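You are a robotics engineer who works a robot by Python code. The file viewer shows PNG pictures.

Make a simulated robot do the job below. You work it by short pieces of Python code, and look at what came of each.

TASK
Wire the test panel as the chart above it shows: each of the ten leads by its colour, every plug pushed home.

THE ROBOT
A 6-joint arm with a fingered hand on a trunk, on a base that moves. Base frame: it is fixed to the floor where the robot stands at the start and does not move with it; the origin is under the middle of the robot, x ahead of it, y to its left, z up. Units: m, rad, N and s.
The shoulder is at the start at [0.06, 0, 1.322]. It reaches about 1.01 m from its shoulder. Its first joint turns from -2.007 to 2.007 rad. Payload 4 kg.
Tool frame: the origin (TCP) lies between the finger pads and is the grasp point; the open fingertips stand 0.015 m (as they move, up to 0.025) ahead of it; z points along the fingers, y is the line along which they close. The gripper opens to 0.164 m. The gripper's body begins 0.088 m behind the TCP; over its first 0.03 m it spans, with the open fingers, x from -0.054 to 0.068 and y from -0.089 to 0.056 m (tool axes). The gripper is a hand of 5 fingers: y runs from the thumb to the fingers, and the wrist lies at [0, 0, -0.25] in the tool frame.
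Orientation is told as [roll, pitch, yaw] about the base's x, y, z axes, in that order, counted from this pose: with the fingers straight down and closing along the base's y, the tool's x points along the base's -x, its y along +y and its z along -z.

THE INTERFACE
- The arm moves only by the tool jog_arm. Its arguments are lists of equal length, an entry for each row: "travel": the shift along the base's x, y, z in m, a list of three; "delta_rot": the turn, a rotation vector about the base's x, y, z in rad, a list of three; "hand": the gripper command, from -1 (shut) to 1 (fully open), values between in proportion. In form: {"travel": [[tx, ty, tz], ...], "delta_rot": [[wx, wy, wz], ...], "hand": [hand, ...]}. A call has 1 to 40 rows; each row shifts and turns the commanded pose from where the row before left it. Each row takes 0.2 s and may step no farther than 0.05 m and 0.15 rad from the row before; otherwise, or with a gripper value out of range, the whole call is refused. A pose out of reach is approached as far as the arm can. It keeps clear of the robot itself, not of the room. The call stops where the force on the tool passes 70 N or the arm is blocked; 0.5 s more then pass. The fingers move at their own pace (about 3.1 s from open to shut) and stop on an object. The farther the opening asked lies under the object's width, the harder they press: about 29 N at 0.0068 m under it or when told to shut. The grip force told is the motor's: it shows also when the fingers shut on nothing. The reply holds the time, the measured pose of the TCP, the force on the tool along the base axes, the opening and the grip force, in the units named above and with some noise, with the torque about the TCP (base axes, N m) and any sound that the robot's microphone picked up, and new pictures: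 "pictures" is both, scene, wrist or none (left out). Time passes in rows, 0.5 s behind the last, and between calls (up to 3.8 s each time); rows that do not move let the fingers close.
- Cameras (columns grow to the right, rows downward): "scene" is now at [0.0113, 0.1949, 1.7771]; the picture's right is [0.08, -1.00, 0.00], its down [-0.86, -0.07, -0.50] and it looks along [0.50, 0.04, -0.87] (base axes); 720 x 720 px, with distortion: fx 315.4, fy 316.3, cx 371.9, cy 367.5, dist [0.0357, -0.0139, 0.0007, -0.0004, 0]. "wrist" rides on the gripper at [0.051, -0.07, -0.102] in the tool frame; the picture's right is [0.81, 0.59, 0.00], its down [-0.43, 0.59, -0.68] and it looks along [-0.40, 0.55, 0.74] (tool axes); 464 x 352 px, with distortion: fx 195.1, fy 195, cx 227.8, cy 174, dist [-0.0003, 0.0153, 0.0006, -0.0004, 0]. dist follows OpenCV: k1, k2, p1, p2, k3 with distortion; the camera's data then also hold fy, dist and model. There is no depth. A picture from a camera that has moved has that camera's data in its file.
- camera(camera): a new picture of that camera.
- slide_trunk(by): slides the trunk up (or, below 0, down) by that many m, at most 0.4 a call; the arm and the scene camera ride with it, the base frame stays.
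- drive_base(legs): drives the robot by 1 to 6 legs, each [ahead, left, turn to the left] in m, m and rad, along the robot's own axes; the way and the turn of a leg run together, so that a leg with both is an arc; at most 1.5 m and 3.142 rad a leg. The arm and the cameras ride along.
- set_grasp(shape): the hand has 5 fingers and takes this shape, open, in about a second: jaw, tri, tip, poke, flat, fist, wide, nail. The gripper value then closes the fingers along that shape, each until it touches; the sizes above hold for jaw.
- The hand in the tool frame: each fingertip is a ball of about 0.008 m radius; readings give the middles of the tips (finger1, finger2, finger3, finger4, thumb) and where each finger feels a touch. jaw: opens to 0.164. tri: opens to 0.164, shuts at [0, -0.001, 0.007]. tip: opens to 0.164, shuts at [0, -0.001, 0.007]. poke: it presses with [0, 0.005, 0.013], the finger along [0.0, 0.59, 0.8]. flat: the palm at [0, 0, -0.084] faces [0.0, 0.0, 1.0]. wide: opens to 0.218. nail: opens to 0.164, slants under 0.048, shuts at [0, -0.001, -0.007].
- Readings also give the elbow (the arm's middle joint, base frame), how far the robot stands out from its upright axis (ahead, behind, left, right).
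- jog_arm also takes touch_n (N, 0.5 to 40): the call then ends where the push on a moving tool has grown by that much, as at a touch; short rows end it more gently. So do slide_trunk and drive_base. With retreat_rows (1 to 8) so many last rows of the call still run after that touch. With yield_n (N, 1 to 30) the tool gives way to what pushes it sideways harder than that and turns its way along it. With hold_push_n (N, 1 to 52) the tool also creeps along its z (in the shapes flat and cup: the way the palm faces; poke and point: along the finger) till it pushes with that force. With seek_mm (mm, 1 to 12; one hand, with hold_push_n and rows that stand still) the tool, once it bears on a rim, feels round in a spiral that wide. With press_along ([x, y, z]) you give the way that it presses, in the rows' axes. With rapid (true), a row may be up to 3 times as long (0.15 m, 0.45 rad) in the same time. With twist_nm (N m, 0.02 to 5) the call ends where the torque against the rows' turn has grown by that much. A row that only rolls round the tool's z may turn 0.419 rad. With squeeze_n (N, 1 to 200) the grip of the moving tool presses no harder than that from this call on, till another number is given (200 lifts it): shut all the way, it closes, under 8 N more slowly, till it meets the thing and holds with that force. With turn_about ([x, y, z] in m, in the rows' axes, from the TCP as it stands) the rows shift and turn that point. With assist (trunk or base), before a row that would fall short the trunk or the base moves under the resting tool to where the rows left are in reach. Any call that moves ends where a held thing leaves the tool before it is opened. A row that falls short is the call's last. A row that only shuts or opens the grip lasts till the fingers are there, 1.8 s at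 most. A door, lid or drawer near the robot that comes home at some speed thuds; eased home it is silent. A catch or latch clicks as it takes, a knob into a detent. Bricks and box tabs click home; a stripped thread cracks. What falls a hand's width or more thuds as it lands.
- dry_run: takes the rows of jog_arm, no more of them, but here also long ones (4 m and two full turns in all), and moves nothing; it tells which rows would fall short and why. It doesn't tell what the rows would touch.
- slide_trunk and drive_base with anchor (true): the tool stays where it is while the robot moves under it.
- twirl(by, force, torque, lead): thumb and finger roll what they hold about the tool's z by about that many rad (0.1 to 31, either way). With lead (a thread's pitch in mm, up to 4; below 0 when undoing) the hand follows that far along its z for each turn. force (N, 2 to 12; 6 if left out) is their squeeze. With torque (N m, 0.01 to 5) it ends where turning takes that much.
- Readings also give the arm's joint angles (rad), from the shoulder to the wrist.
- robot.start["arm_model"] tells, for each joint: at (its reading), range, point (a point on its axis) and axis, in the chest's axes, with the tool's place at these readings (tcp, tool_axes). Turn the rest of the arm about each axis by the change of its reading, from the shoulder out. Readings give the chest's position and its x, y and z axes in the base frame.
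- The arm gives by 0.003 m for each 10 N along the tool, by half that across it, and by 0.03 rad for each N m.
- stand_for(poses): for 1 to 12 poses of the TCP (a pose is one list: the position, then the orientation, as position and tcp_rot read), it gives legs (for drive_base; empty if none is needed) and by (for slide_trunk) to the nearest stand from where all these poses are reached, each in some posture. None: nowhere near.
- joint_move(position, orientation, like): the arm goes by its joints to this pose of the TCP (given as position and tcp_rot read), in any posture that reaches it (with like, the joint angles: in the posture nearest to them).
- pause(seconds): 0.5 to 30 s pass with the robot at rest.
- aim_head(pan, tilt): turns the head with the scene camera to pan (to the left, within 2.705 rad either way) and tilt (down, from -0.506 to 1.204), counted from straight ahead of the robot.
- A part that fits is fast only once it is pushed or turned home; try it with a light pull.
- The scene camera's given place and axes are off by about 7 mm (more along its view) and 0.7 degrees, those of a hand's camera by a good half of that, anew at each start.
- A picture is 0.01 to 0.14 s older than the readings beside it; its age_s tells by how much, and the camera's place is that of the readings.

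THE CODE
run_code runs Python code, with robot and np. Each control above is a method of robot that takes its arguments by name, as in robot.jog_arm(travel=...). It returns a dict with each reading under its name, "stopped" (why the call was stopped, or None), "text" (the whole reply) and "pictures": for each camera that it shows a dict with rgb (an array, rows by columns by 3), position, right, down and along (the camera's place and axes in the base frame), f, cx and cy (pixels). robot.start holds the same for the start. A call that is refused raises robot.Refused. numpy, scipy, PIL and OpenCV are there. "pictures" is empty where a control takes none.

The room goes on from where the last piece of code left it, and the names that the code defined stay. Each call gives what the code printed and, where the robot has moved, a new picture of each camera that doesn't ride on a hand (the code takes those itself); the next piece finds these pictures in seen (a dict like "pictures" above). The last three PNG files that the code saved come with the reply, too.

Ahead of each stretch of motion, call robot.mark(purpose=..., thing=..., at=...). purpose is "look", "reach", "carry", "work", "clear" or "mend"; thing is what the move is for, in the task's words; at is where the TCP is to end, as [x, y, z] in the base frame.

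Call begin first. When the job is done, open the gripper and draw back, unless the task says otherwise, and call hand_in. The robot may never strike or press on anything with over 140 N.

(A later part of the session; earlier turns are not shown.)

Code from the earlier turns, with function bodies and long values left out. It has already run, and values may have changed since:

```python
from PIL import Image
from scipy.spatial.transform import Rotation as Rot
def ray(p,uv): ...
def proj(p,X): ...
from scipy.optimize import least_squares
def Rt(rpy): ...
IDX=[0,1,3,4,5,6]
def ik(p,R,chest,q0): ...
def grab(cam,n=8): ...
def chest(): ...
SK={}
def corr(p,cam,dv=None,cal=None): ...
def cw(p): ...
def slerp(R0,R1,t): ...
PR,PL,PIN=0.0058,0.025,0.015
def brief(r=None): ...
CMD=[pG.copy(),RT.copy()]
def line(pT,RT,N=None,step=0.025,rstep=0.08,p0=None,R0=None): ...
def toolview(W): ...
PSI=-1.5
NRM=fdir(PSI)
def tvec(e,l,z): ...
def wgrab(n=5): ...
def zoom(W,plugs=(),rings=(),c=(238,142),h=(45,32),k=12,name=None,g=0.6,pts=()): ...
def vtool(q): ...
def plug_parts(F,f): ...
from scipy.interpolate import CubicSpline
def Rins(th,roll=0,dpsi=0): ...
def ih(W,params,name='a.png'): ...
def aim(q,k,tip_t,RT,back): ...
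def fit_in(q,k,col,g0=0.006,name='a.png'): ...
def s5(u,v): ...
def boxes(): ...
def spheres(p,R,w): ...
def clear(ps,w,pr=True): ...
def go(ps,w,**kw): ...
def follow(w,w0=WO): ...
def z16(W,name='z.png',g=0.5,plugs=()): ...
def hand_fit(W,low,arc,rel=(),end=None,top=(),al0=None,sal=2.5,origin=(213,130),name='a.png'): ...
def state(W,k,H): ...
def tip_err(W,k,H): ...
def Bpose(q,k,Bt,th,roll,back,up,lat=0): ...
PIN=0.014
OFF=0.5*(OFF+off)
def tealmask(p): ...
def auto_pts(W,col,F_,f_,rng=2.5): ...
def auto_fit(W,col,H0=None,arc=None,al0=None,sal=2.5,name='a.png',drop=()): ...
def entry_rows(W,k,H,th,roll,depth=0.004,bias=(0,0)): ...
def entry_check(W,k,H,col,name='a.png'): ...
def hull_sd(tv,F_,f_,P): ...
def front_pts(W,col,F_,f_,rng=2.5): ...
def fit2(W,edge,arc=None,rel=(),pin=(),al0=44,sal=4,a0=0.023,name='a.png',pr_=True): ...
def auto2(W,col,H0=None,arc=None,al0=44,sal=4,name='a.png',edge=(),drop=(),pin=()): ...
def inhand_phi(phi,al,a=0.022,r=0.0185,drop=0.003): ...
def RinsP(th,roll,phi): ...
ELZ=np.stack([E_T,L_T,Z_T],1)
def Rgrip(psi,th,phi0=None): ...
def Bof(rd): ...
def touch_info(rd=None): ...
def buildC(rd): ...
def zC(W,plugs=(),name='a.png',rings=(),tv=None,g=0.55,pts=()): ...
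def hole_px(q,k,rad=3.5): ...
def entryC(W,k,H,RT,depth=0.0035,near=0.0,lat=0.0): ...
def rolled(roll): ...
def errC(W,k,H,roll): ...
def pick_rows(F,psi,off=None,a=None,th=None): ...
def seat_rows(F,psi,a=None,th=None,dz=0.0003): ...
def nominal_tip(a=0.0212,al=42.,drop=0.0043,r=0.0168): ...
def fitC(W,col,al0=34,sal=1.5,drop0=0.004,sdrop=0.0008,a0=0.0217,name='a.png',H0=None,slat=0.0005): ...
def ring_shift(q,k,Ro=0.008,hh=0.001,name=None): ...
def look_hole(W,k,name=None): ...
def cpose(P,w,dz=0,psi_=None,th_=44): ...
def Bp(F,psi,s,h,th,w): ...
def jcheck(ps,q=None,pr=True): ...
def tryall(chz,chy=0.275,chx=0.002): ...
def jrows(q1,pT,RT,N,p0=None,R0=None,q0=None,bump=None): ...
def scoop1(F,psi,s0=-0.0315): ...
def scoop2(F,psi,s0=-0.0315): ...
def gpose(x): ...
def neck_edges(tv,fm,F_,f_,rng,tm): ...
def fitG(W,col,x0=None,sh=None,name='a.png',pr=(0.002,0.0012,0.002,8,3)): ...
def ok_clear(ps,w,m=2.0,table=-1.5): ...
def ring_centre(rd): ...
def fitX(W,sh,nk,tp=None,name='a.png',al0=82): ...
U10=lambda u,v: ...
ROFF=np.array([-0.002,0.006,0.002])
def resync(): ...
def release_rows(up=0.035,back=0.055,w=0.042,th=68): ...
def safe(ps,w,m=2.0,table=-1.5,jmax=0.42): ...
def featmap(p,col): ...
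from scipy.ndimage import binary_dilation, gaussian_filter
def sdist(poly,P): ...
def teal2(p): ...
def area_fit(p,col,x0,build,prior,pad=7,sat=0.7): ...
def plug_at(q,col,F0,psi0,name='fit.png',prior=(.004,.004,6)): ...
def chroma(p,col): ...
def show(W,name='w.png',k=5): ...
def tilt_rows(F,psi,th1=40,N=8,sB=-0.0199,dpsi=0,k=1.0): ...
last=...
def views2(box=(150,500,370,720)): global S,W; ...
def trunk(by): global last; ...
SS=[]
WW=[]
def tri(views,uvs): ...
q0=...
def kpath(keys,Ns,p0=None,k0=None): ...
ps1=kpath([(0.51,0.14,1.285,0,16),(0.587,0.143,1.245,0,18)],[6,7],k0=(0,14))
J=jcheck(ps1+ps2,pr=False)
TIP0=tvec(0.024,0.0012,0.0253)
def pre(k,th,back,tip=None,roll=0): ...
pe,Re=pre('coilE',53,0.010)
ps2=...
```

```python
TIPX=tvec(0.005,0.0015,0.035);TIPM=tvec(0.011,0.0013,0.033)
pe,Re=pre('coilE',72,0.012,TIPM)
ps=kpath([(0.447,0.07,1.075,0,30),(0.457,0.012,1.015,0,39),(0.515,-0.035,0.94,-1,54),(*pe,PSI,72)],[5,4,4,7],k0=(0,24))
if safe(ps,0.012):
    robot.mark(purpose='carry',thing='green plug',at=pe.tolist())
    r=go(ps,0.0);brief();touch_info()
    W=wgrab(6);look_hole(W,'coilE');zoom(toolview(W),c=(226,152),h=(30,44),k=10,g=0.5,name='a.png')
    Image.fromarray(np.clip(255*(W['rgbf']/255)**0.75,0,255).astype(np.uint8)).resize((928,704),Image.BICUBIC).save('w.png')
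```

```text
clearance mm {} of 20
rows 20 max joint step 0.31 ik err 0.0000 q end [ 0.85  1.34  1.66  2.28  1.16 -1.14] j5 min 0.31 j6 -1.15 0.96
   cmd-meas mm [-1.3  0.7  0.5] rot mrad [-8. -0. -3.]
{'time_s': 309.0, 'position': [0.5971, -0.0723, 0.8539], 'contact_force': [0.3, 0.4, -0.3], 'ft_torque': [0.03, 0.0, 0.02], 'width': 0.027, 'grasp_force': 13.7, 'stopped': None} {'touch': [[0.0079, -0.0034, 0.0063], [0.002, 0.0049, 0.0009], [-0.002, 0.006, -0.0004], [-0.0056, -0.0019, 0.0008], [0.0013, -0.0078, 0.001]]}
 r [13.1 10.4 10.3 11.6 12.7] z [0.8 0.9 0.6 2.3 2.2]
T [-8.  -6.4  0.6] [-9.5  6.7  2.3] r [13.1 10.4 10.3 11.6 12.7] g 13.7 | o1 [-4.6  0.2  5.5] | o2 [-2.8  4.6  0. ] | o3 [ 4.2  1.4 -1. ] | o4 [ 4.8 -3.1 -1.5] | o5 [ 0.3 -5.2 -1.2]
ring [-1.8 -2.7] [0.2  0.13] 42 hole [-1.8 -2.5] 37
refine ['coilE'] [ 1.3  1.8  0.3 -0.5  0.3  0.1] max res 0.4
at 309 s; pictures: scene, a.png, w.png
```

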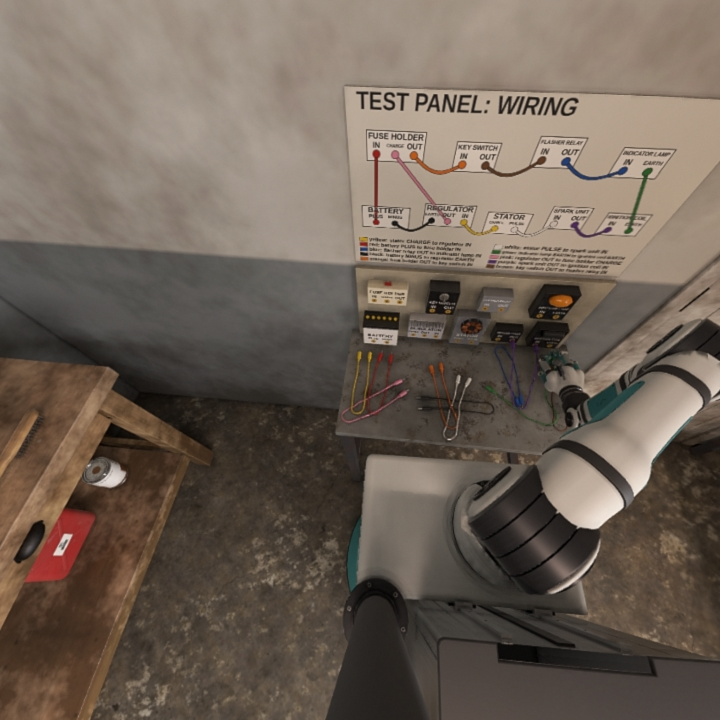

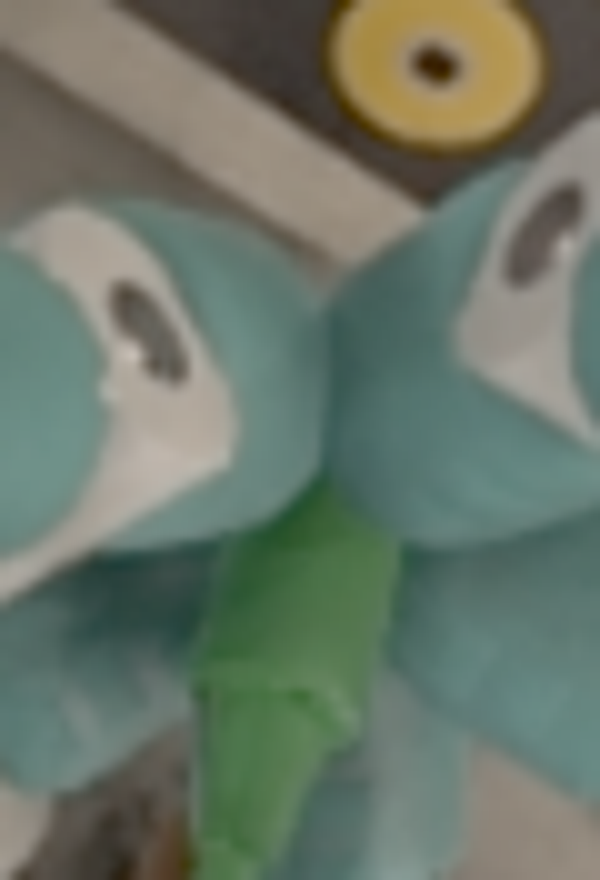

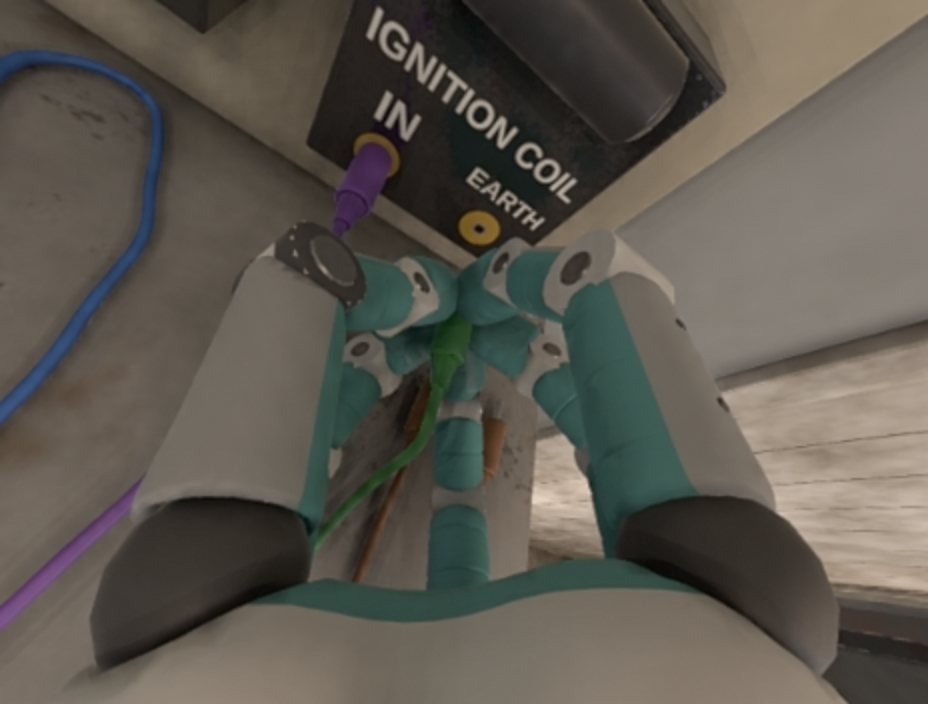

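```python
def fitH(W,col,x0=None,name='a.png',tp=None,sat=0.5,pr=(.004,.003,.005,12,3.5,.0008)):
    """pose of the held plug (shoulder e,l,z, alpha, yaw) from its outline and the finger ring"""
    tv=toolview(W);T=np.array(W['rd']['fingertips']);fm=chroma(tv,col);tm=binary_dilation(teal2(tv),iterations=1);pr=np.array(pr)
    x0=np.r_[[-0.002,0.0005,-0.005,68,0] if x0 is None else x0[:5],0.0118];x=x0.copy()
    def sd(x,P):
        pp=plug_parts(*gpose(x));return np.minimum(sdist(proj(tv,pp[0]),P),sdist(proj(tv,np.vstack(pp[1:3])),P))
    Y,X=np.mgrid[150:205,205:245];P0=np.c_[X.ravel(),Y.ravel()].astype(float);v=fm[Y,X].ravel();tl=tm[Y,X].ravel()
    # the front finger and the thumb hide the plug; the other fingers lie behind it
    fr=[]
    for j in(0,4):
        d=T[j]-tv['position'];rad=tv['f']*0.0083/np.linalg.norm(d);fr.append(np.linalg.norm(P0-proj(tv,T[j]),axis=1)<rad+1.5)
    hid=fr[0]|fr[1]|(tl&(P0[:,1]<164))
    fg=np.percentile(v[~tl&~hid],88) if (~tl&~hid).sum()>20 else v.max()
    for s_,pd in((2.0,7),(1.0,5),(0.6,3.5),(0.6,3.5)):
        F_,f_=gpose(x);d=sd(x,P0);ax=proj(tv,F_-(PL+0.0095)*f_);dr=proj(tv,F_)-ax;k=(d<pd)&~hid&((P0-ax)@dr>0)
        if s_<2: fg=np.percentile(v[k&(d<-1)],55)
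        bg=np.median(v[k&(d>2)]);t=np.clip(((v-bg)/(fg-bg)-0.15)/(sat-0.05),0,1)[k];P=P0[k]
        def g(z):
            xx=x0+z[:-1]*pr;F_,f_=gpose(xx);dd=T-F_
            res=list(z)+list((np.linalg.norm(dd-(dd@f_)[:,None]*f_,axis=1)-xx[5])/0.0008)
            if tp is not None: res+=list((proj(tv,F_+(PIN-0.002)*f_)-tp)/0.3)
            return np.r_[res,(1/(1+np.exp(np.clip((sd(xx,P)-0.3-0.3*z[-1])/(0.6*s_),-30,30)))-t)/0.4]
        o=least_squares(g,np.r_[(x-x0)/pr,0],loss='soft_l1',max_nfev=30,jac=lambda z:np.array([(g(z+0.02*e)-g(z-0.02*e))/0.04 for e in np.eye(len(z))]).T);x=x0+o.x[:-1]*pr
    F_,f_=gpose(x);tip=F_+PIN*f_;C=np.linalg.inv(o.jac.T@o.jac)[:6,:6];tf=lambda z:(lambda F,f:F+PIN*f)(*gpose(x0+z*pr));J=np.array([(tf(o.x[:6]+1e-3*e)-tf(o.x[:6]))/1e-3 for e in np.eye(6)]).T
    print('shoulder',(x[:3]*1e3).round(1),'alpha %.1f yaw %.1f D %.1f'%(x[3],x[4],x[5]*1e3),'tip',(tip@ELZ*1e3).round(1),'sd',(np.sqrt(np.diag(ELZ.T@J@C@J.T@ELZ))*1e3).round(1),'a %.1f'%((F_-T.mean(0))@f_*1e3),o.fun[7:12].round(1),'dil %.2f'%(0.3+0.3*o.x[-1]))
    if name: zoom(tv,[(F_,f_)],c=(226,160),h=(32,46),k=9,g=0.5,name=name)
    return dict(tip=tip,f=f_,x=x,al=x[3])
G=fitH(W,'green');G2=fitX(W,U10(278,690),U10(235,850),name='b.png',al0=68)
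```

```text
shoulder [ -3.6   1.3 -10.2] alpha 68.1 yaw -0.1 D 11.4 tip [11.   1.2 26. ] sd [2.1 1.1 0.7] a 12.8 [ 0.  -0.1 -0.3  0.1 -0.3] dil 0.51
shoulder [-3.9  1.1 -9.4] alpha 64.8 yaw 0.7 D 11.3 tip [12.7  1.5 25.9] a 13.4 [-0.2  0.  -0.3  0.2 -0.2 -0.1  0.8  0.2 -1.2]
at 309 s; pictures: a.png, b.png
```

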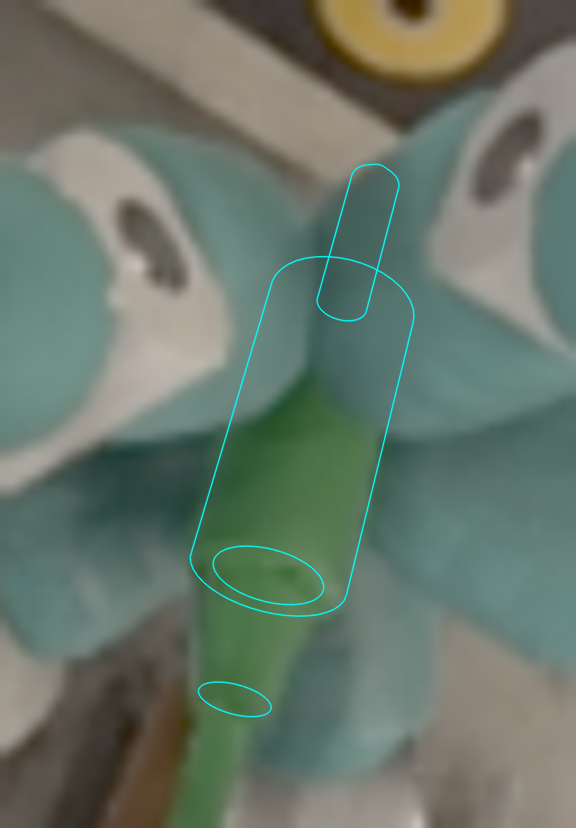

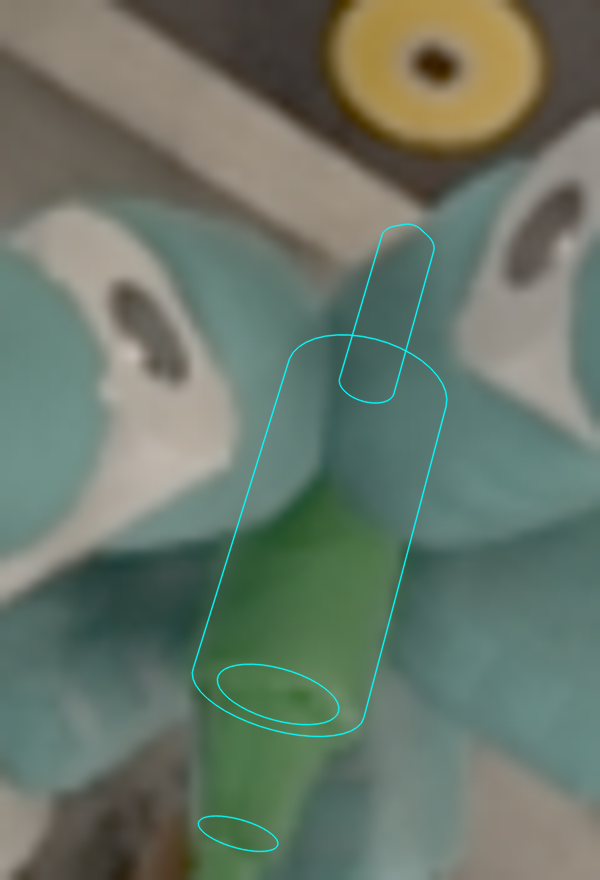

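```python
tip=(G['tip']+G2['tip'])/2;f_=(G['f']+G2['f'])/2;q=W['q']
for th_ in(68,72,76):
    RT=Rins(th_,0);print(th_,clear([(aim(q,'coilE',tip-0.002*f_,RT,-0.012),RT)],0.009,pr=False))
errC(W,'coilE',dict(tip=tip,f=f_),0)
RT=Rins(72,0);p1=aim(q,'coilE',tip-0.002*f_,RT,0.005)
ps=line(p1,RT,N=4)+[(p1+d*NRM,RT) for d in(0.002,0.004,0.006,0.008)]
robot.mark(purpose='carry',thing='green plug',at=ps[-1][0].tolist())
r=go(ps,0.0,touch_n=3);brief();touch_info()
W=wgrab(6);look_hole(W,'coilE');G=fitH(W,'green',G['x'],name=None);errC(W,'coilE',G,0);zoom(toolview(W),[gpose(G['x'])],c=(226,152),h=(30,44),k=10,g=0.5,name='a.png');
```

```text
68 {'coilIN': (np.float64(-7.0), 0), 'barrel': (np.float64(-9.3), 0)}
72 {'coilIN': (np.float64(-6.5), 0), 'barrel': (np.float64(-5.1), 0)}
76 {'coilIN': (np.float64(-6.1), 0), 'barrel': (np.float64(-0.7), 0), 'table': (np.float64(11.1), 0)}
tip: in -21.1 up 1.2 left -0.0 | if on the face: up -18.1 left -9.9 | if at hole height: in -19.8 left -0.6 | B back 50.7 up -10.7 left -1.3 | plug pitch 5.6 yaw 0.4
   cmd-meas mm [ 3.9 -0.8 -0.1] rot mrad [-8.  1. -5.]
{'time_s': 311.1, 'position': [0.618, -0.0715, 0.8534], 'contact_force': [-0.4, 1.1, 0.8], 'ft_torque': [0.0, -0.03, 0.02], 'width': 0.0269, 'grasp_force': 14.2, 'stopped': None} {'touch': [[0.0083, -0.0033, 0.0074], [0.0024, 0.0058, 0.0013], [-0.0011, 0.005, -0.0005], [-0.0058, -0.0022, 0.0011], [0.0008, -0.0082, 0.0014]]}
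 r [13.1 10.4 10.3 11.6 12.7] z [0.8 0.9 0.6 2.3 2.2]
T [-8.  -6.4  0.6] [-9.5  6.7  2.3] r [13.1 10.4 10.3 11.6 12.7] g 14.2 | o1 [-4.2 -0.   6.6] | o2 [-2.7  3.6  0.4] | o3 [ 5.4  2.  -1.1] | o4 [ 4.7 -2.8 -1.2] | o5 [-0.1 -4.7 -0.8]
ring [-1.5 -0.3] [0.32 0.19] 18 hole [ 0.3 -1.9] 3
refine ['coilIN', 'coilE'] [ 1.7 -0.9  0.2  0.1  0.2  0.6] max res 6.6
shoulder [ -3.4   1.3 -10.7] alpha 69.5 yaw -0.2 D 11.4 tip [10.2  1.1 25.8] sd [2.1 1.1 0.7] a 12.3 [ 0.  -0.2 -0.2  0.2 -0.3] dil 0.42
tip: in 3.8 up -0.7 left -1.4 | if on the face: up 2.9 left 0.4 | if at hole height: in 3.0 left -1.0 | B back 25.3 up -11.1 left -2.4 | plug pitch 2.5 yaw -0.2
at 311 s; pictures: scene, a.png
```

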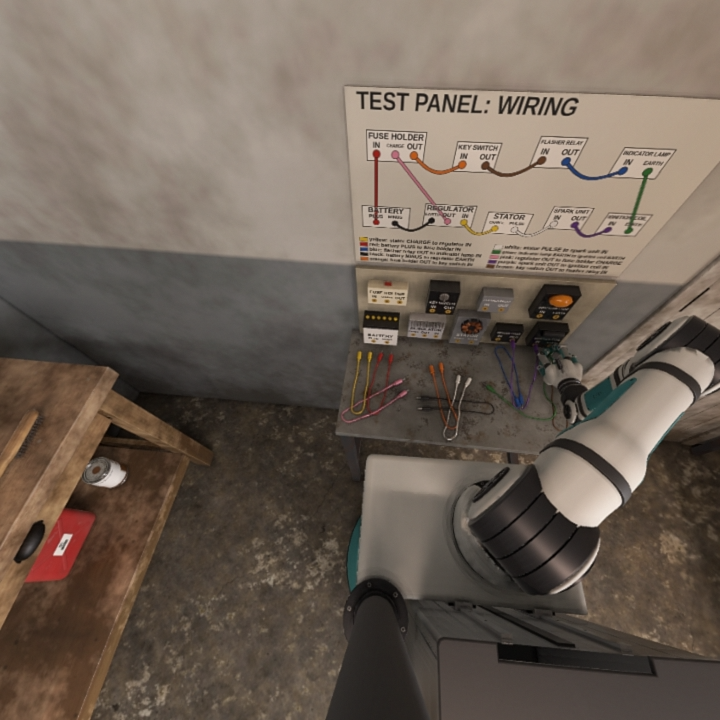

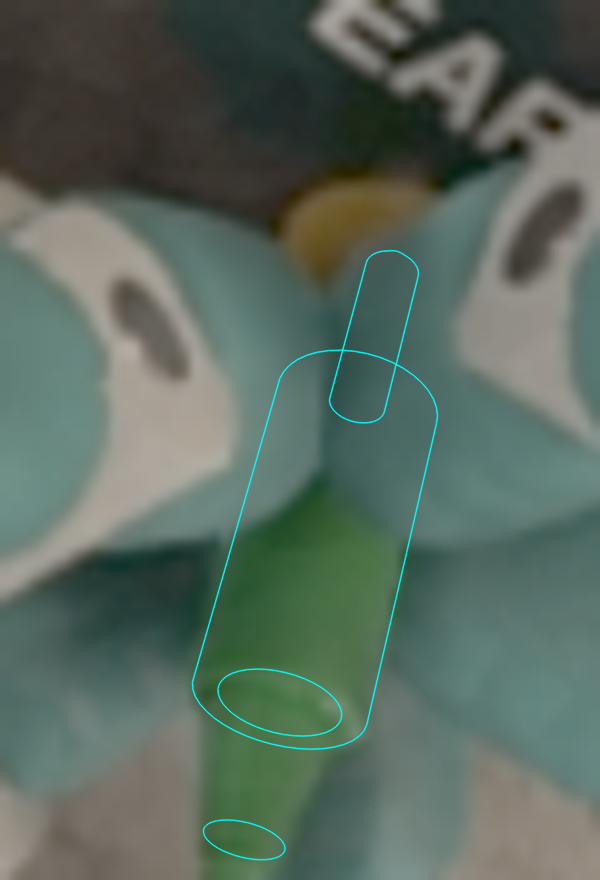

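```python
print(last['text']);print(CMD[0],p1,vtool(W['q'])[0],vtool(cw(W))[0],vtool(q)[0],OFF)
Image.fromarray(np.clip(255*(W['rgbf']/255)**0.7,0,255).astype(np.uint8)).resize((1160,880),Image.BICUBIC).save('w.png')
S=grab('scene',3);Image.fromarray(np.clip(S['rgbf'][290:470,500:680]*1.3,0,255).astype(np.uint8)).resize((900,900),Image.BICUBIC).save('s.png')
```

```text
time_s: 311.1
position: [0.618, -0.0715, 0.8534]
tcp_rot: [-0.773, 1.125, 2.298]
contact_force: [-0.4, 1.1, 0.8]
ft_torque: [0.0, -0.03, 0.02]
width: 0.0269
grasp_force: 14.2
shape: jaw
fingertips: [[0.0123, -0.0046, 0.0008], [0.0061, 0.0084, 0.0009], [-0.0056, 0.0086, 0.0006], [-0.0111, -0.0034, 0.0023], [-0.0006, -0.0127, 0.0022]]
touch: [[0.0083, -0.0033, 0.0074], [0.0024, 0.0058, 0.0013], [-0.0011, 0.005, -0.0005], [-0.0058, -0.0022, 0.0011], [0.0008, -0.0082, 0.0014]]
joint angles: [0.819, 1.354, 0.0, 1.593, 2.288, 1.127, -1.096]
elbow: [0.3023, 0.0176, 1.3219]
joints allow a turn about the tool's z of: [4.014, -1.92]
trunk travel left (down, up): [-0.811, 0.179]
robot x, y, heading: [0.002, 0.2744, 0.004]
stands out: [0.636, 0.308, 0.308, 0.409]
chest position: [0.0005, 0.2736, 1.2814]
chest axes: [[1.0, 0.0015, -0.0013], [-0.0015, 1.0, 0.0007], [0.0013, -0.0007, 1.0]]
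head pan, tilt: [0.077, 1.045]
[ 0.6219 -0.0723  0.8533] [ 0.6139 -0.0721  0.8533] [ 0.6213 -0.0737  0.8535] [ 0.6202 -0.0725  0.8524] [ 0.5959 -0.0719  0.8539] [ 0.0027 -0.0002  0.0011]
at 311 s; pictures: w.png, s.png
```

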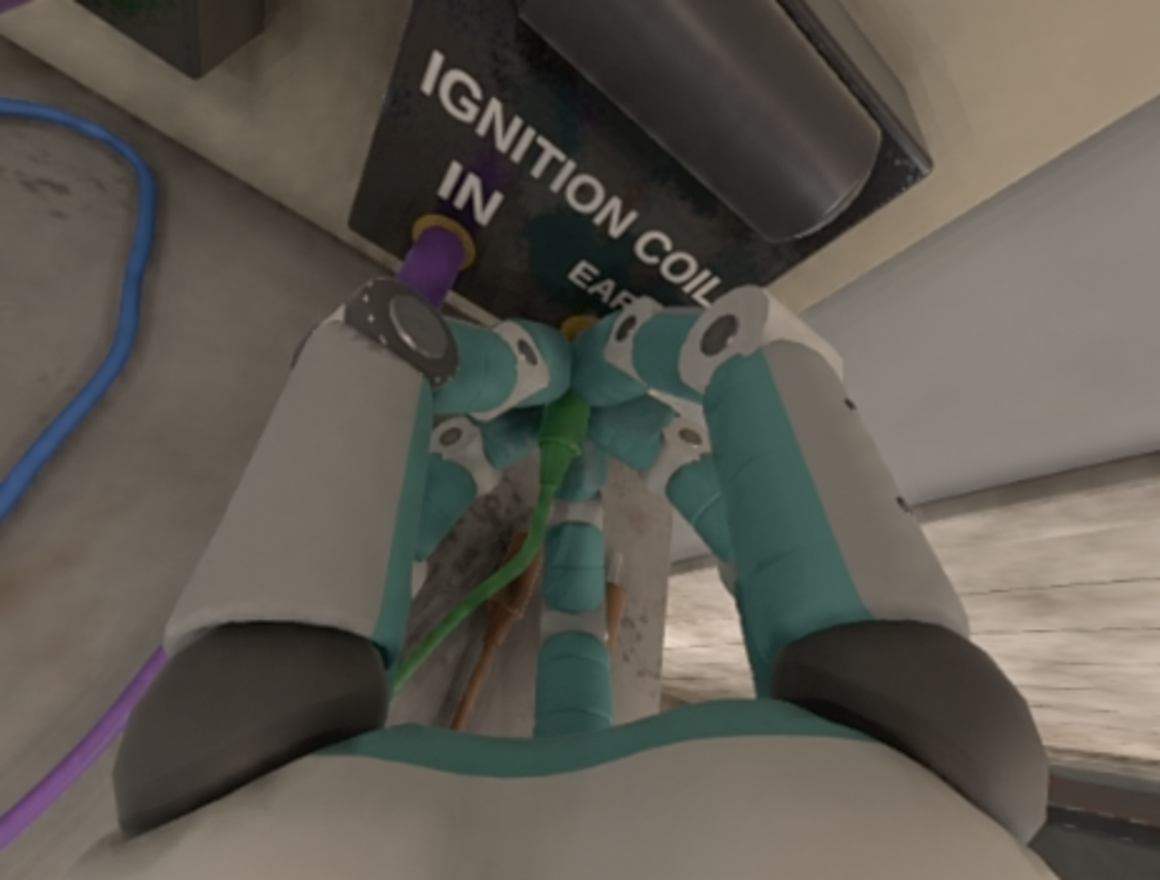

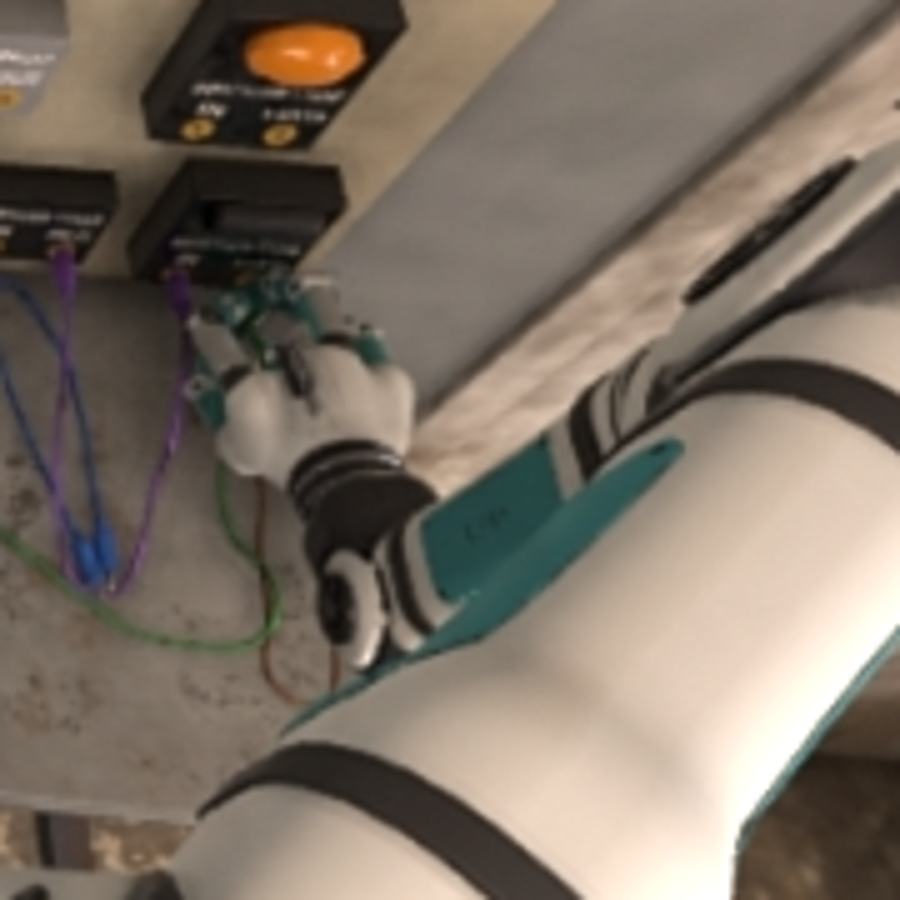

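```python
p0,R0=CMD[0].copy(),CMD[1].copy()
ps=[(p0+d*NRM,R0) for d in(0.002,0.004,0.006,0.006,0.006)]
robot.mark(purpose='work',thing='green plug',at=ps[-1][0].tolist())
r=go(ps,0.0,touch_n=11);brief();touch_info()
W=wgrab(5);G=fitH(W,'green',G['x'],name=None);W['q']=cw(W);errC(W,'coilE',G,0);zoom(toolview(W),[gpose(G['x'])],c=(226,152),h=(30,44),k=10,g=0.5,name='a.png');
```

```text
cmd-meas mm [ 2.5  0.3 -1.5] rot mrad [-8. -0. -5.]
{'time_s': 312.6, 'position': [0.6254, -0.0727, 0.8548], 'contact_force': [-5.4, 1.9, 0.7], 'ft_torque': [-0.01, -0.01, 0.01], 'width': 0.0272, 'grasp_force': 14.1, 'stopped': None} {'mean force': [-6.93, 1.98, 0.78], 'touch': [[0.0072, -0.0039, 0.005], [0.0031, 0.0036, 0.0007], [-0.0029, 0.005, 0.001], [-0.0058, -0.0026, 0.0013], [0.0009, -0.0078, 0.0015]]}
 r [11.7 10.6 11.7 11.6 14. ] z [1.3 1.4 1.4 2.3 1.4]
T [-9.5 -6.8  1.4] [-9.5  6.7  2.3] r [11.7 10.6 11.7 11.6 14. ] g 14.1 | o1 [-3.6  1.1  3.7] | o2 [-1.4  5.7 -0.7] | o3 [ 5.2  2.9 -0.4] | o4 [ 4.8 -2.4 -1. ] | o5 [-0.7 -6.3  0.1]
shoulder [ -4.8   0.9 -10.6] alpha 68.0 yaw 1.6 D 11.6 tip [ 9.9  2.  25.6] sd [2.3 1.2 0.9] a 12.0 [-1.   0.1  0.3 -1.1  1.3] dil 0.50
tip: in 7.2 up -1.0 left 1.4 | if on the face: up 5.8 left 4.7 | if at hole height: in 6.1 left 1.9 | B back 21.4 up -11.9 left -0.6 | plug pitch 4.0 yaw 1.7
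at 313 s; pictures: scene, a.png
```

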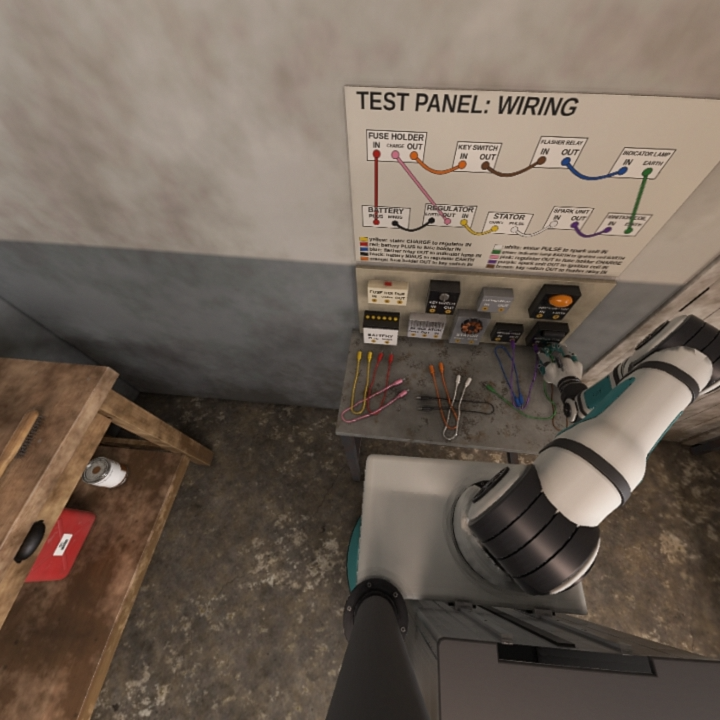

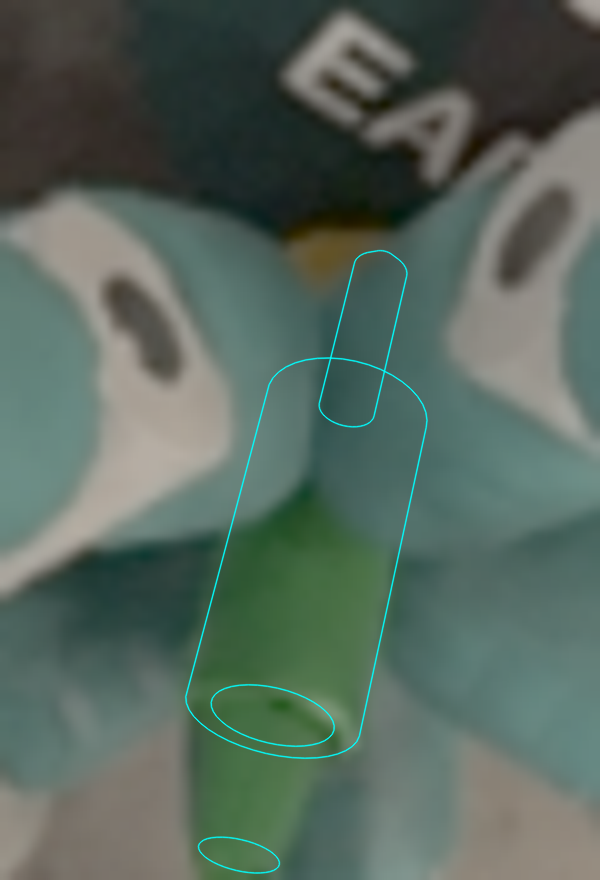

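```python
p0,R0=CMD[0].copy(),CMD[1].copy();R1=Rins(78,0);c=tvec(0.001,0,0.001)
ps=[]
for t in(0.25,0.5,0.75,1,1,1):
    R=slerp(R0,R1,t);ps.append((p0+R0@c-R@c+[0,0.0007*t,0]+NRM*0.0016*(len(ps)+1),R))
r=go(ps,0.0,touch_n=10);brief();touch_info()
W=wgrab(5);G=fitH(W,'green',G['x'],name=None);W['q']=cw(W);errC(W,'coilE',G,0);zoom(toolview(W),[gpose(G['x'])],c=(226,152),h=(30,44),k=10,g=0.5,name='a.png');
```

```text
cmd-meas mm [ 3.4  1.1 -1.4] rot mrad [-8. 28.  1.]
{'time_s': 314.4, 'position': [0.6293, -0.0732, 0.8546], 'contact_force': [-3.5, 0.0, 2.8], 'ft_torque': [0.05, -0.02, 0.0], 'width': 0.0271, 'grasp_force': 13.6, 'stopped': "stopped in row 6: the force on the tool changed by as much as was asked; the commanded pose now lies on the row's line, as far along as the tool got"} {'touch': [[0.0079, -0.0025, 0.0037], [0.0019, 0.004, 0.0003], None, [-0.0061, -0.0035, 0.0014], [0.001, -0.0081, 0.0015]], 'stopped in row 6': "the force on the tool changed by as much as was asked; the commanded pose now lies on the row's line, as far along as the tool got"}
 r [12.2 10.   9.1 11.6 14. ] z [-0.5 -0.3  1.2  2.3  1.4]
T [-7.9 -4.4  1.2] [-9.5  6.7  2.3] r [12.2 10.   9.1 11.6 14. ] g 13.6 | o1 [-3.9 -0.4  4.2] | o2 [-2.1  5.2  0.6] | o4 [ 4.8 -1.4 -0.9] | o5 [-0.5 -6.   0.1]
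shoulder [ -3.8   1.2 -12. ] alpha 68.3 yaw 2.7 D 11.4 tip [10.6  3.  24.2] sd [2.  1.1 0.8] a 11.6 [-0.8  0.1 -1.   0.4  0.4] dil 0.48
tip: in 9.0 up 3.1 left 1.7 | if on the face: up 10.0 left 5.5 | if at hole height: in 13.0 left -0.0 | B back 17.0 up -10.8 left 0.1 | plug pitch 9.7 yaw 2.5
at 314 s; pictures: scene, a.png
```

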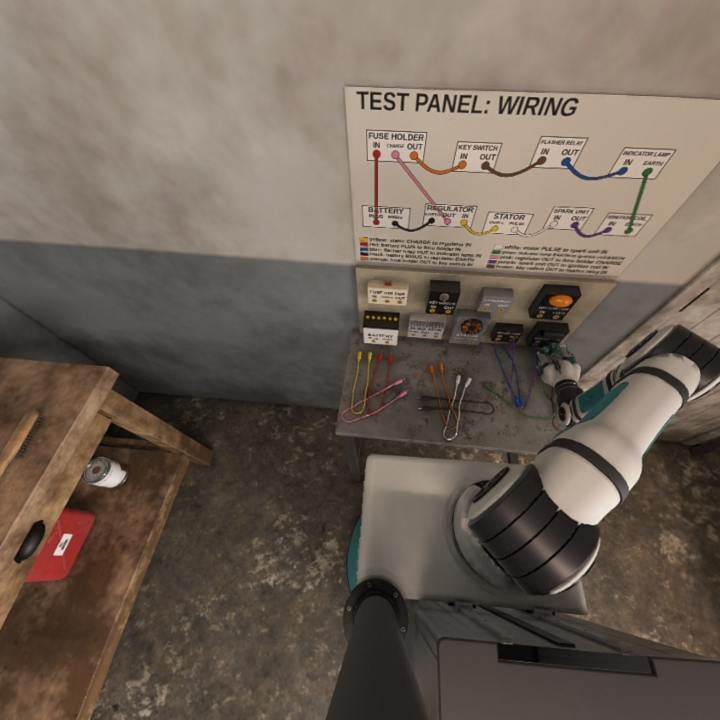

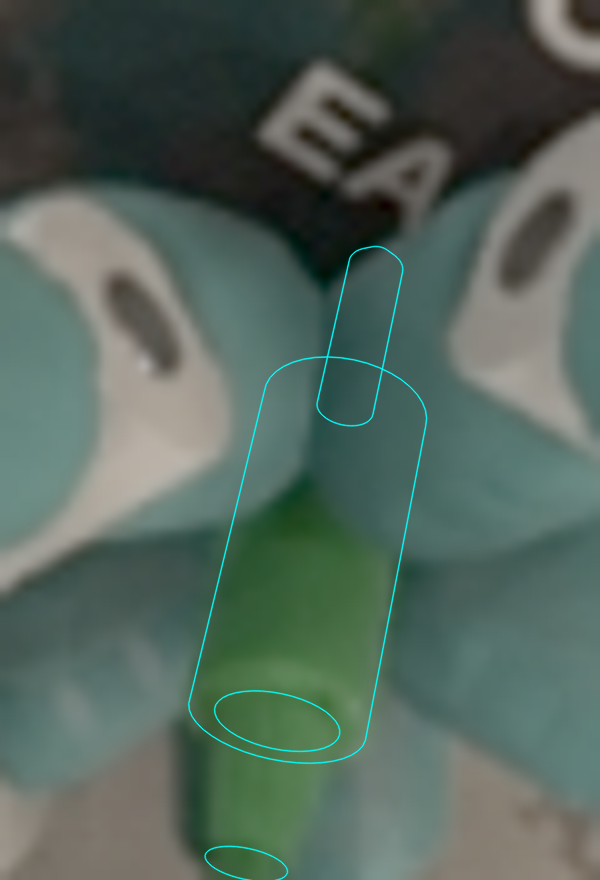

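```python
resync();p0,R0=CMD[0].copy(),CMD[1].copy()
r=go([(p0,R0)]*6,0.0,hold_push_n=16,press_along=NRM.tolist());brief();touch_info()
W=wgrab(5);G=fitH(W,'green',G['x'],name=None);W['q']=cw(W);errC(W,'coilE',G,0);zoom(toolview(W),[gpose(G['x'])],c=(226,152),h=(30,44),k=10,g=0.5,name='a.png');
```

```text
cmd-meas mm [-2.7  0.2 -1.1] rot mrad [-5.  6. -2.]
{'time_s': 315.8, 'position': [0.6334, -0.0726, 0.8556], 'contact_force': [-13.5, 0.6, 3.2], 'ft_torque': [-0.01, -0.05, 0.05], 'width': 0.0292, 'grasp_force': 14.0, 'stopped': None} {'mean force': [-11.02, 0.57, 2.7], 'touch': [[0.007, -0.0025, 0.0005], [0.002, 0.0041, 0.0001], None, [-0.0062, -0.0023, 0.0001], [0.0029, -0.011, 0.0041]]}
 r [12.2 10.   9.1 11.6 14.4] z [-0.5 -0.3  1.2  2.3  1.5]
T [-7.9 -4.4  1.2] [-9.5  6.7  2.3] r [12.2 10.   9.1 11.6 14.4] g 14.0 | o1 [-4.8 -0.1  1. ] | o2 [-2.   5.1  0.4] | o4 [ 4.3 -2.6 -2.2] | o5 [ 1.5 -4.1  2.6]
shoulder [ -3.8   1.1 -13. ] alpha 69.1 yaw 2.8 D 11.5 tip [10.1  3.  23.4] sd [1.9 1.1 0.8] a 10.6 [-1.1  0.  -0.8  0.5  0.6] dil 0.57
tip: in 12.7 up 4.1 left 1.3 | if on the face: up 13.9 left 6.7 | if at hole height: in 18.0 left -1.0 | B back 12.4 up -9.6 left -0.4 | plug pitch 9.0 yaw 2.8
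at 316 s; pictures: scene, a.png
```

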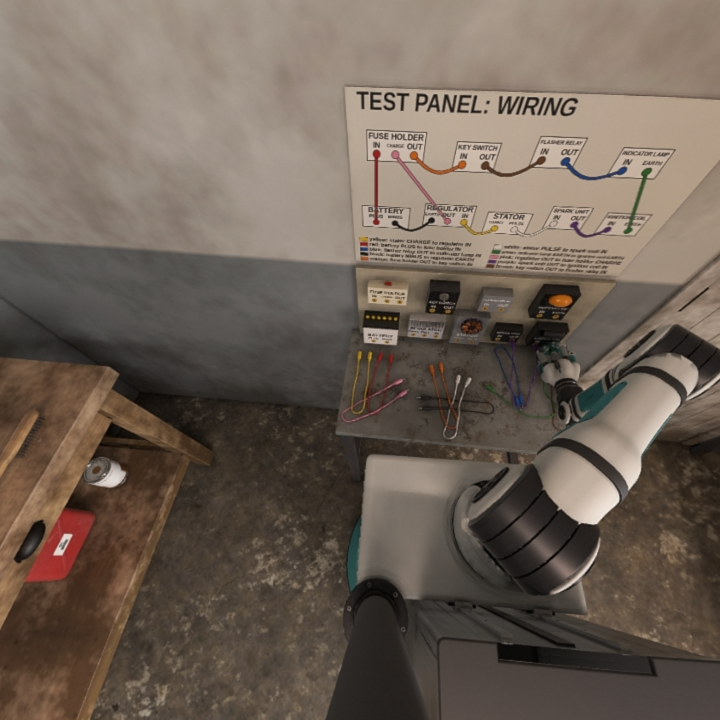

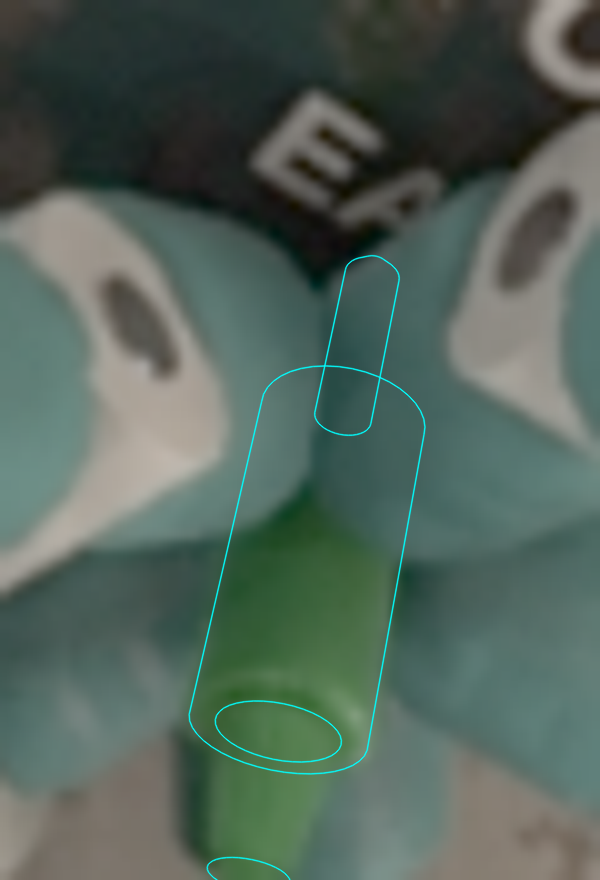

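```python
resync();p0,R0=CMD[0].copy(),CMD[1].copy();OFFs=OFF.copy()
pb=p0-0.010*NRM
ps=[(p0-0.001*NRM,R0),(p0-0.002*NRM,R0),(p0-0.006*NRM,R0),(pb,R0),(pb,R0),(pb,R0)]
robot.mark(purpose='work',thing='green plug',at=p0.tolist())
r=go(ps,[0.024,0.024,0.024,0.024,0.0,0.0],squeeze_n=16);brief();touch_info()
W=wgrab(4);zoom(toolview(W),c=(226,152),h=(30,44),k=10,g=0.5,name='a.png');print(vtool(cw(W))[0])
```

```text
cmd-meas mm [-10.7   0.8  -0.7] rot mrad [3. 6. 7.]
{'time_s': 317.9, 'position': [0.6314, -0.0729, 0.8552], 'contact_force': [4.7, -0.8, 0.1], 'ft_torque': [0.01, -0.03, -0.01], 'width': 0.0272, 'grasp_force': 16.0, 'stopped': None} {'mean force': [3.96, -0.81, 1.23], 'touch': [[0.006, -0.0042, 0.0017], [0.002, 0.004, 0.0005], [-0.003, 0.0042, -0.0003], [-0.0055, -0.0041, 0.0013], [0.0008, -0.0086, 0.0022]]}
 r [11.4 10.   9.1 12.3 14.4] z [ 1.2 -0.3 -0.6  2.   2.4]
T [-7.9 -4.6 -0.6] [-9.1  8.3  2. ] r [11.4 10.   9.1 12.3 14.4] g 16.0 | o1 [-4.3  1.2  0.5] | o2 [-2.   5.2  0.8] | o3 [3.8 1.5 0.3] | o4 [ 5.1 -2.7 -0.7] | o5 [-1.1 -5.7 -0.2]
[ 0.6305 -0.0719  0.8549]
at 318 s; pictures: scene, a.png
```

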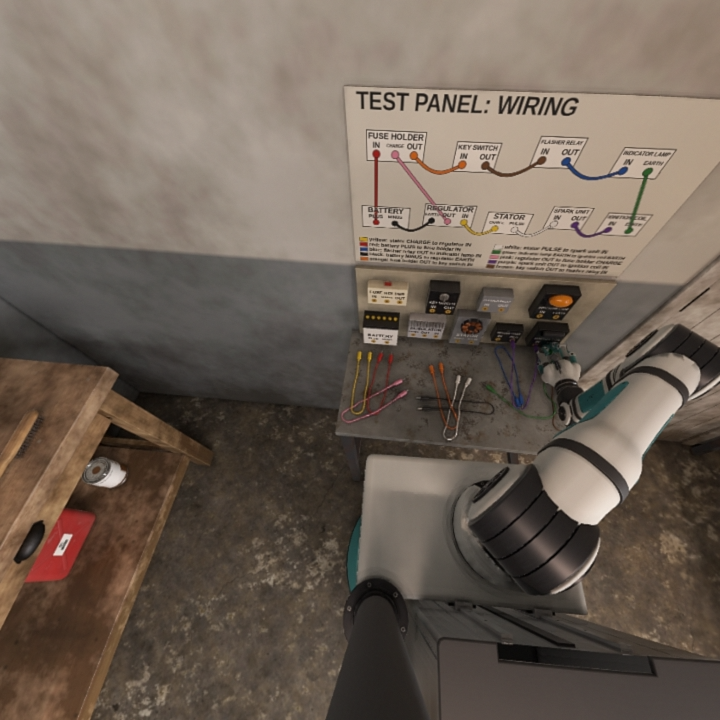

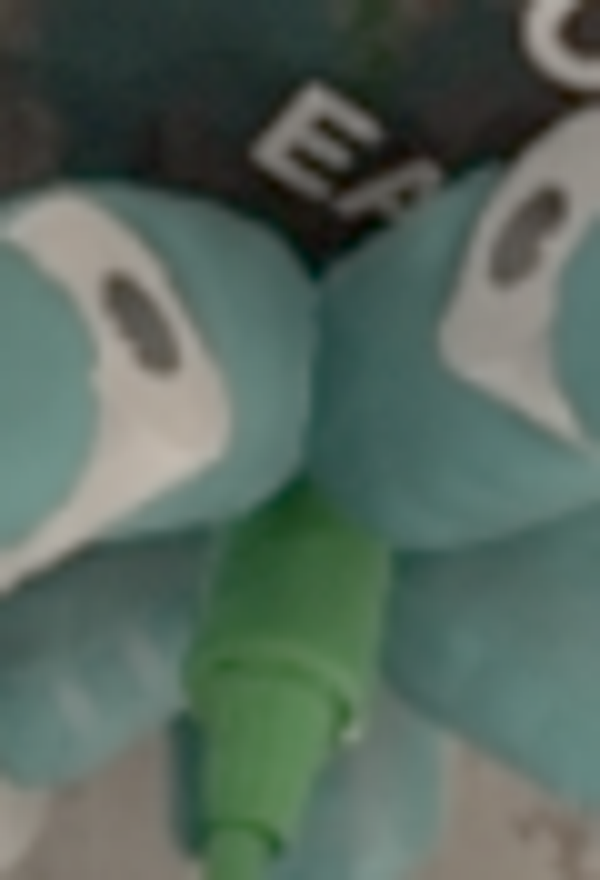

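```python
OFF=np.array([0.,0.,0.])
def resync():
    R=Rot.from_rotvec(ROFF).as_matrix()@Rt(last['tcp_rot']);Fm=np.array(last.get('mean force',last['contact_force']));z=R[:,2]
    CMD[0]=np.array(last['position'])-OFF-(0.00015*Fm+0.00015*(Fm@z)*z);CMD[1]=R
resync();p0,R0=CMD[0].copy(),CMD[1].copy();print(p0)
pb=p0-0.0095*NRM
ps=[(p0-0.0005*NRM,R0),(p0-0.005*NRM,R0),(pb,R0),(pb,R0)]
r=go(ps,0.033);brief();touch_info()
W=wgrab(4);q=cw(W);g=fit_in(q,'coilE','green',0.002);print(vtool(q)[0])
```

```text
[ 0.6303 -0.0728  0.8551]
   cmd-meas mm [ 2.1 -0.4  0.2] rot mrad [-4.  4.  3.]
{'time_s': 320.5, 'position': [0.6187, -0.0721, 0.8549], 'contact_force': [0.8, 0.7, 0.7], 'ft_torque': [-0.01, 0.02, 0.02], 'width': 0.0326, 'grasp_force': 0.1, 'stopped': None} {'touch': [[0.0072, -0.0038, 0.0016], None, None, None, None]}
 r [15.6 12.2 11.9 13.8 16.3] z [0.6 1.1 0.7 2.2 2. ]
T [-10.1  -6.3   0.7] [-10.6   8.8   2.2] r [15.6 12.2 11.9 13.8 16.3] g 0.1 | o1 [-7.5  0.2  1. ]
gap,yaw,pitch (array([0.0014, 1.0287, 6.7172]), array([0.0008, 1.6334, 3.3014]), [8], 0.41)
[ 0.619  -0.0722  0.8541]
at 321 s; pictures: scene, a.png
```

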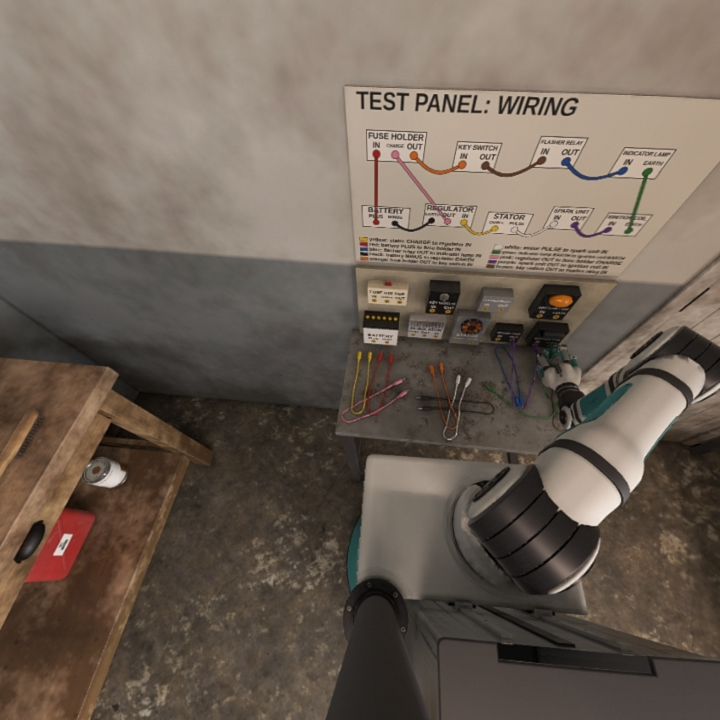

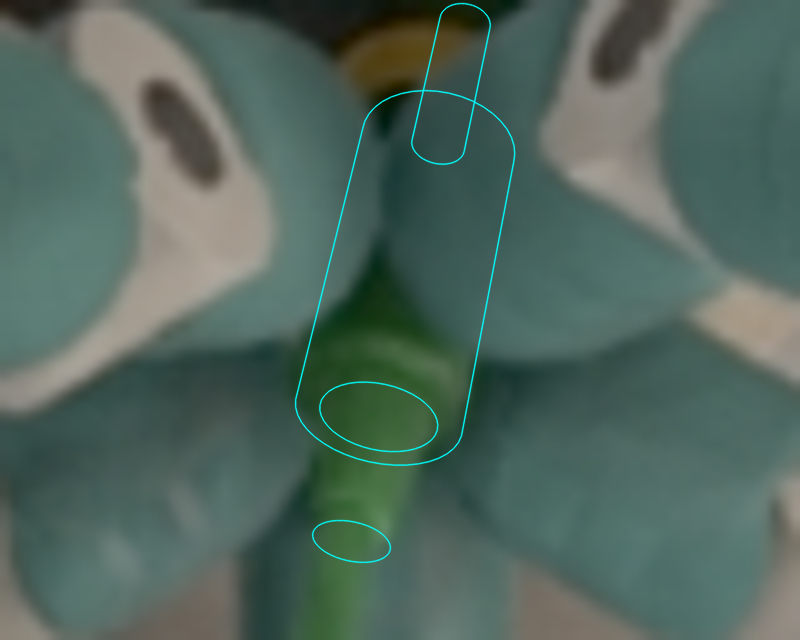

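```python
p0,R0=CMD[0].copy(),CMD[1].copy();pb=p0+0.002*NRM+[0,0,0.0003]
r=go([(pb,R0),(pb,R0)],0.0,squeeze_n=16);brief();touch_info()
if r['grasp_force']>8:
    r=go([(pb,R0)]*7,0.0,hold_push_n=17,press_along=NRM.tolist());brief();touch_info();resync()
W=wgrab(4);q=cw(W);print(vtool(q)[0]);zoom(q,[(SK['coilE'],NRM)],c=(226,152),h=(30,44),k=10,g=0.5,name='a.png');
```

```text
cmd-meas mm [ 2.5 -0.4  1.4] rot mrad [-5.  4.  1.]
{'time_s': 321.4, 'position': [0.6203, -0.0722, 0.854], 'contact_force': [0.5, 0.6, -0.4], 'ft_torque': [-0.01, -0.06, 0.0], 'width': 0.0168, 'grasp_force': 0.0, 'stopped': None} {}
 r [25.  15.2 12.8 14.2 15.6] z [6.3 6.9 7.  6.6 7. ]
T [-10.3  -7.6   7. ] [-11.1   8.8   6.6] r [25.  15.2 12.8 14.2 15.6] g 0.0
[ 0.6208 -0.0713  0.8534]
at 322 s; pictures: scene, a.png
```

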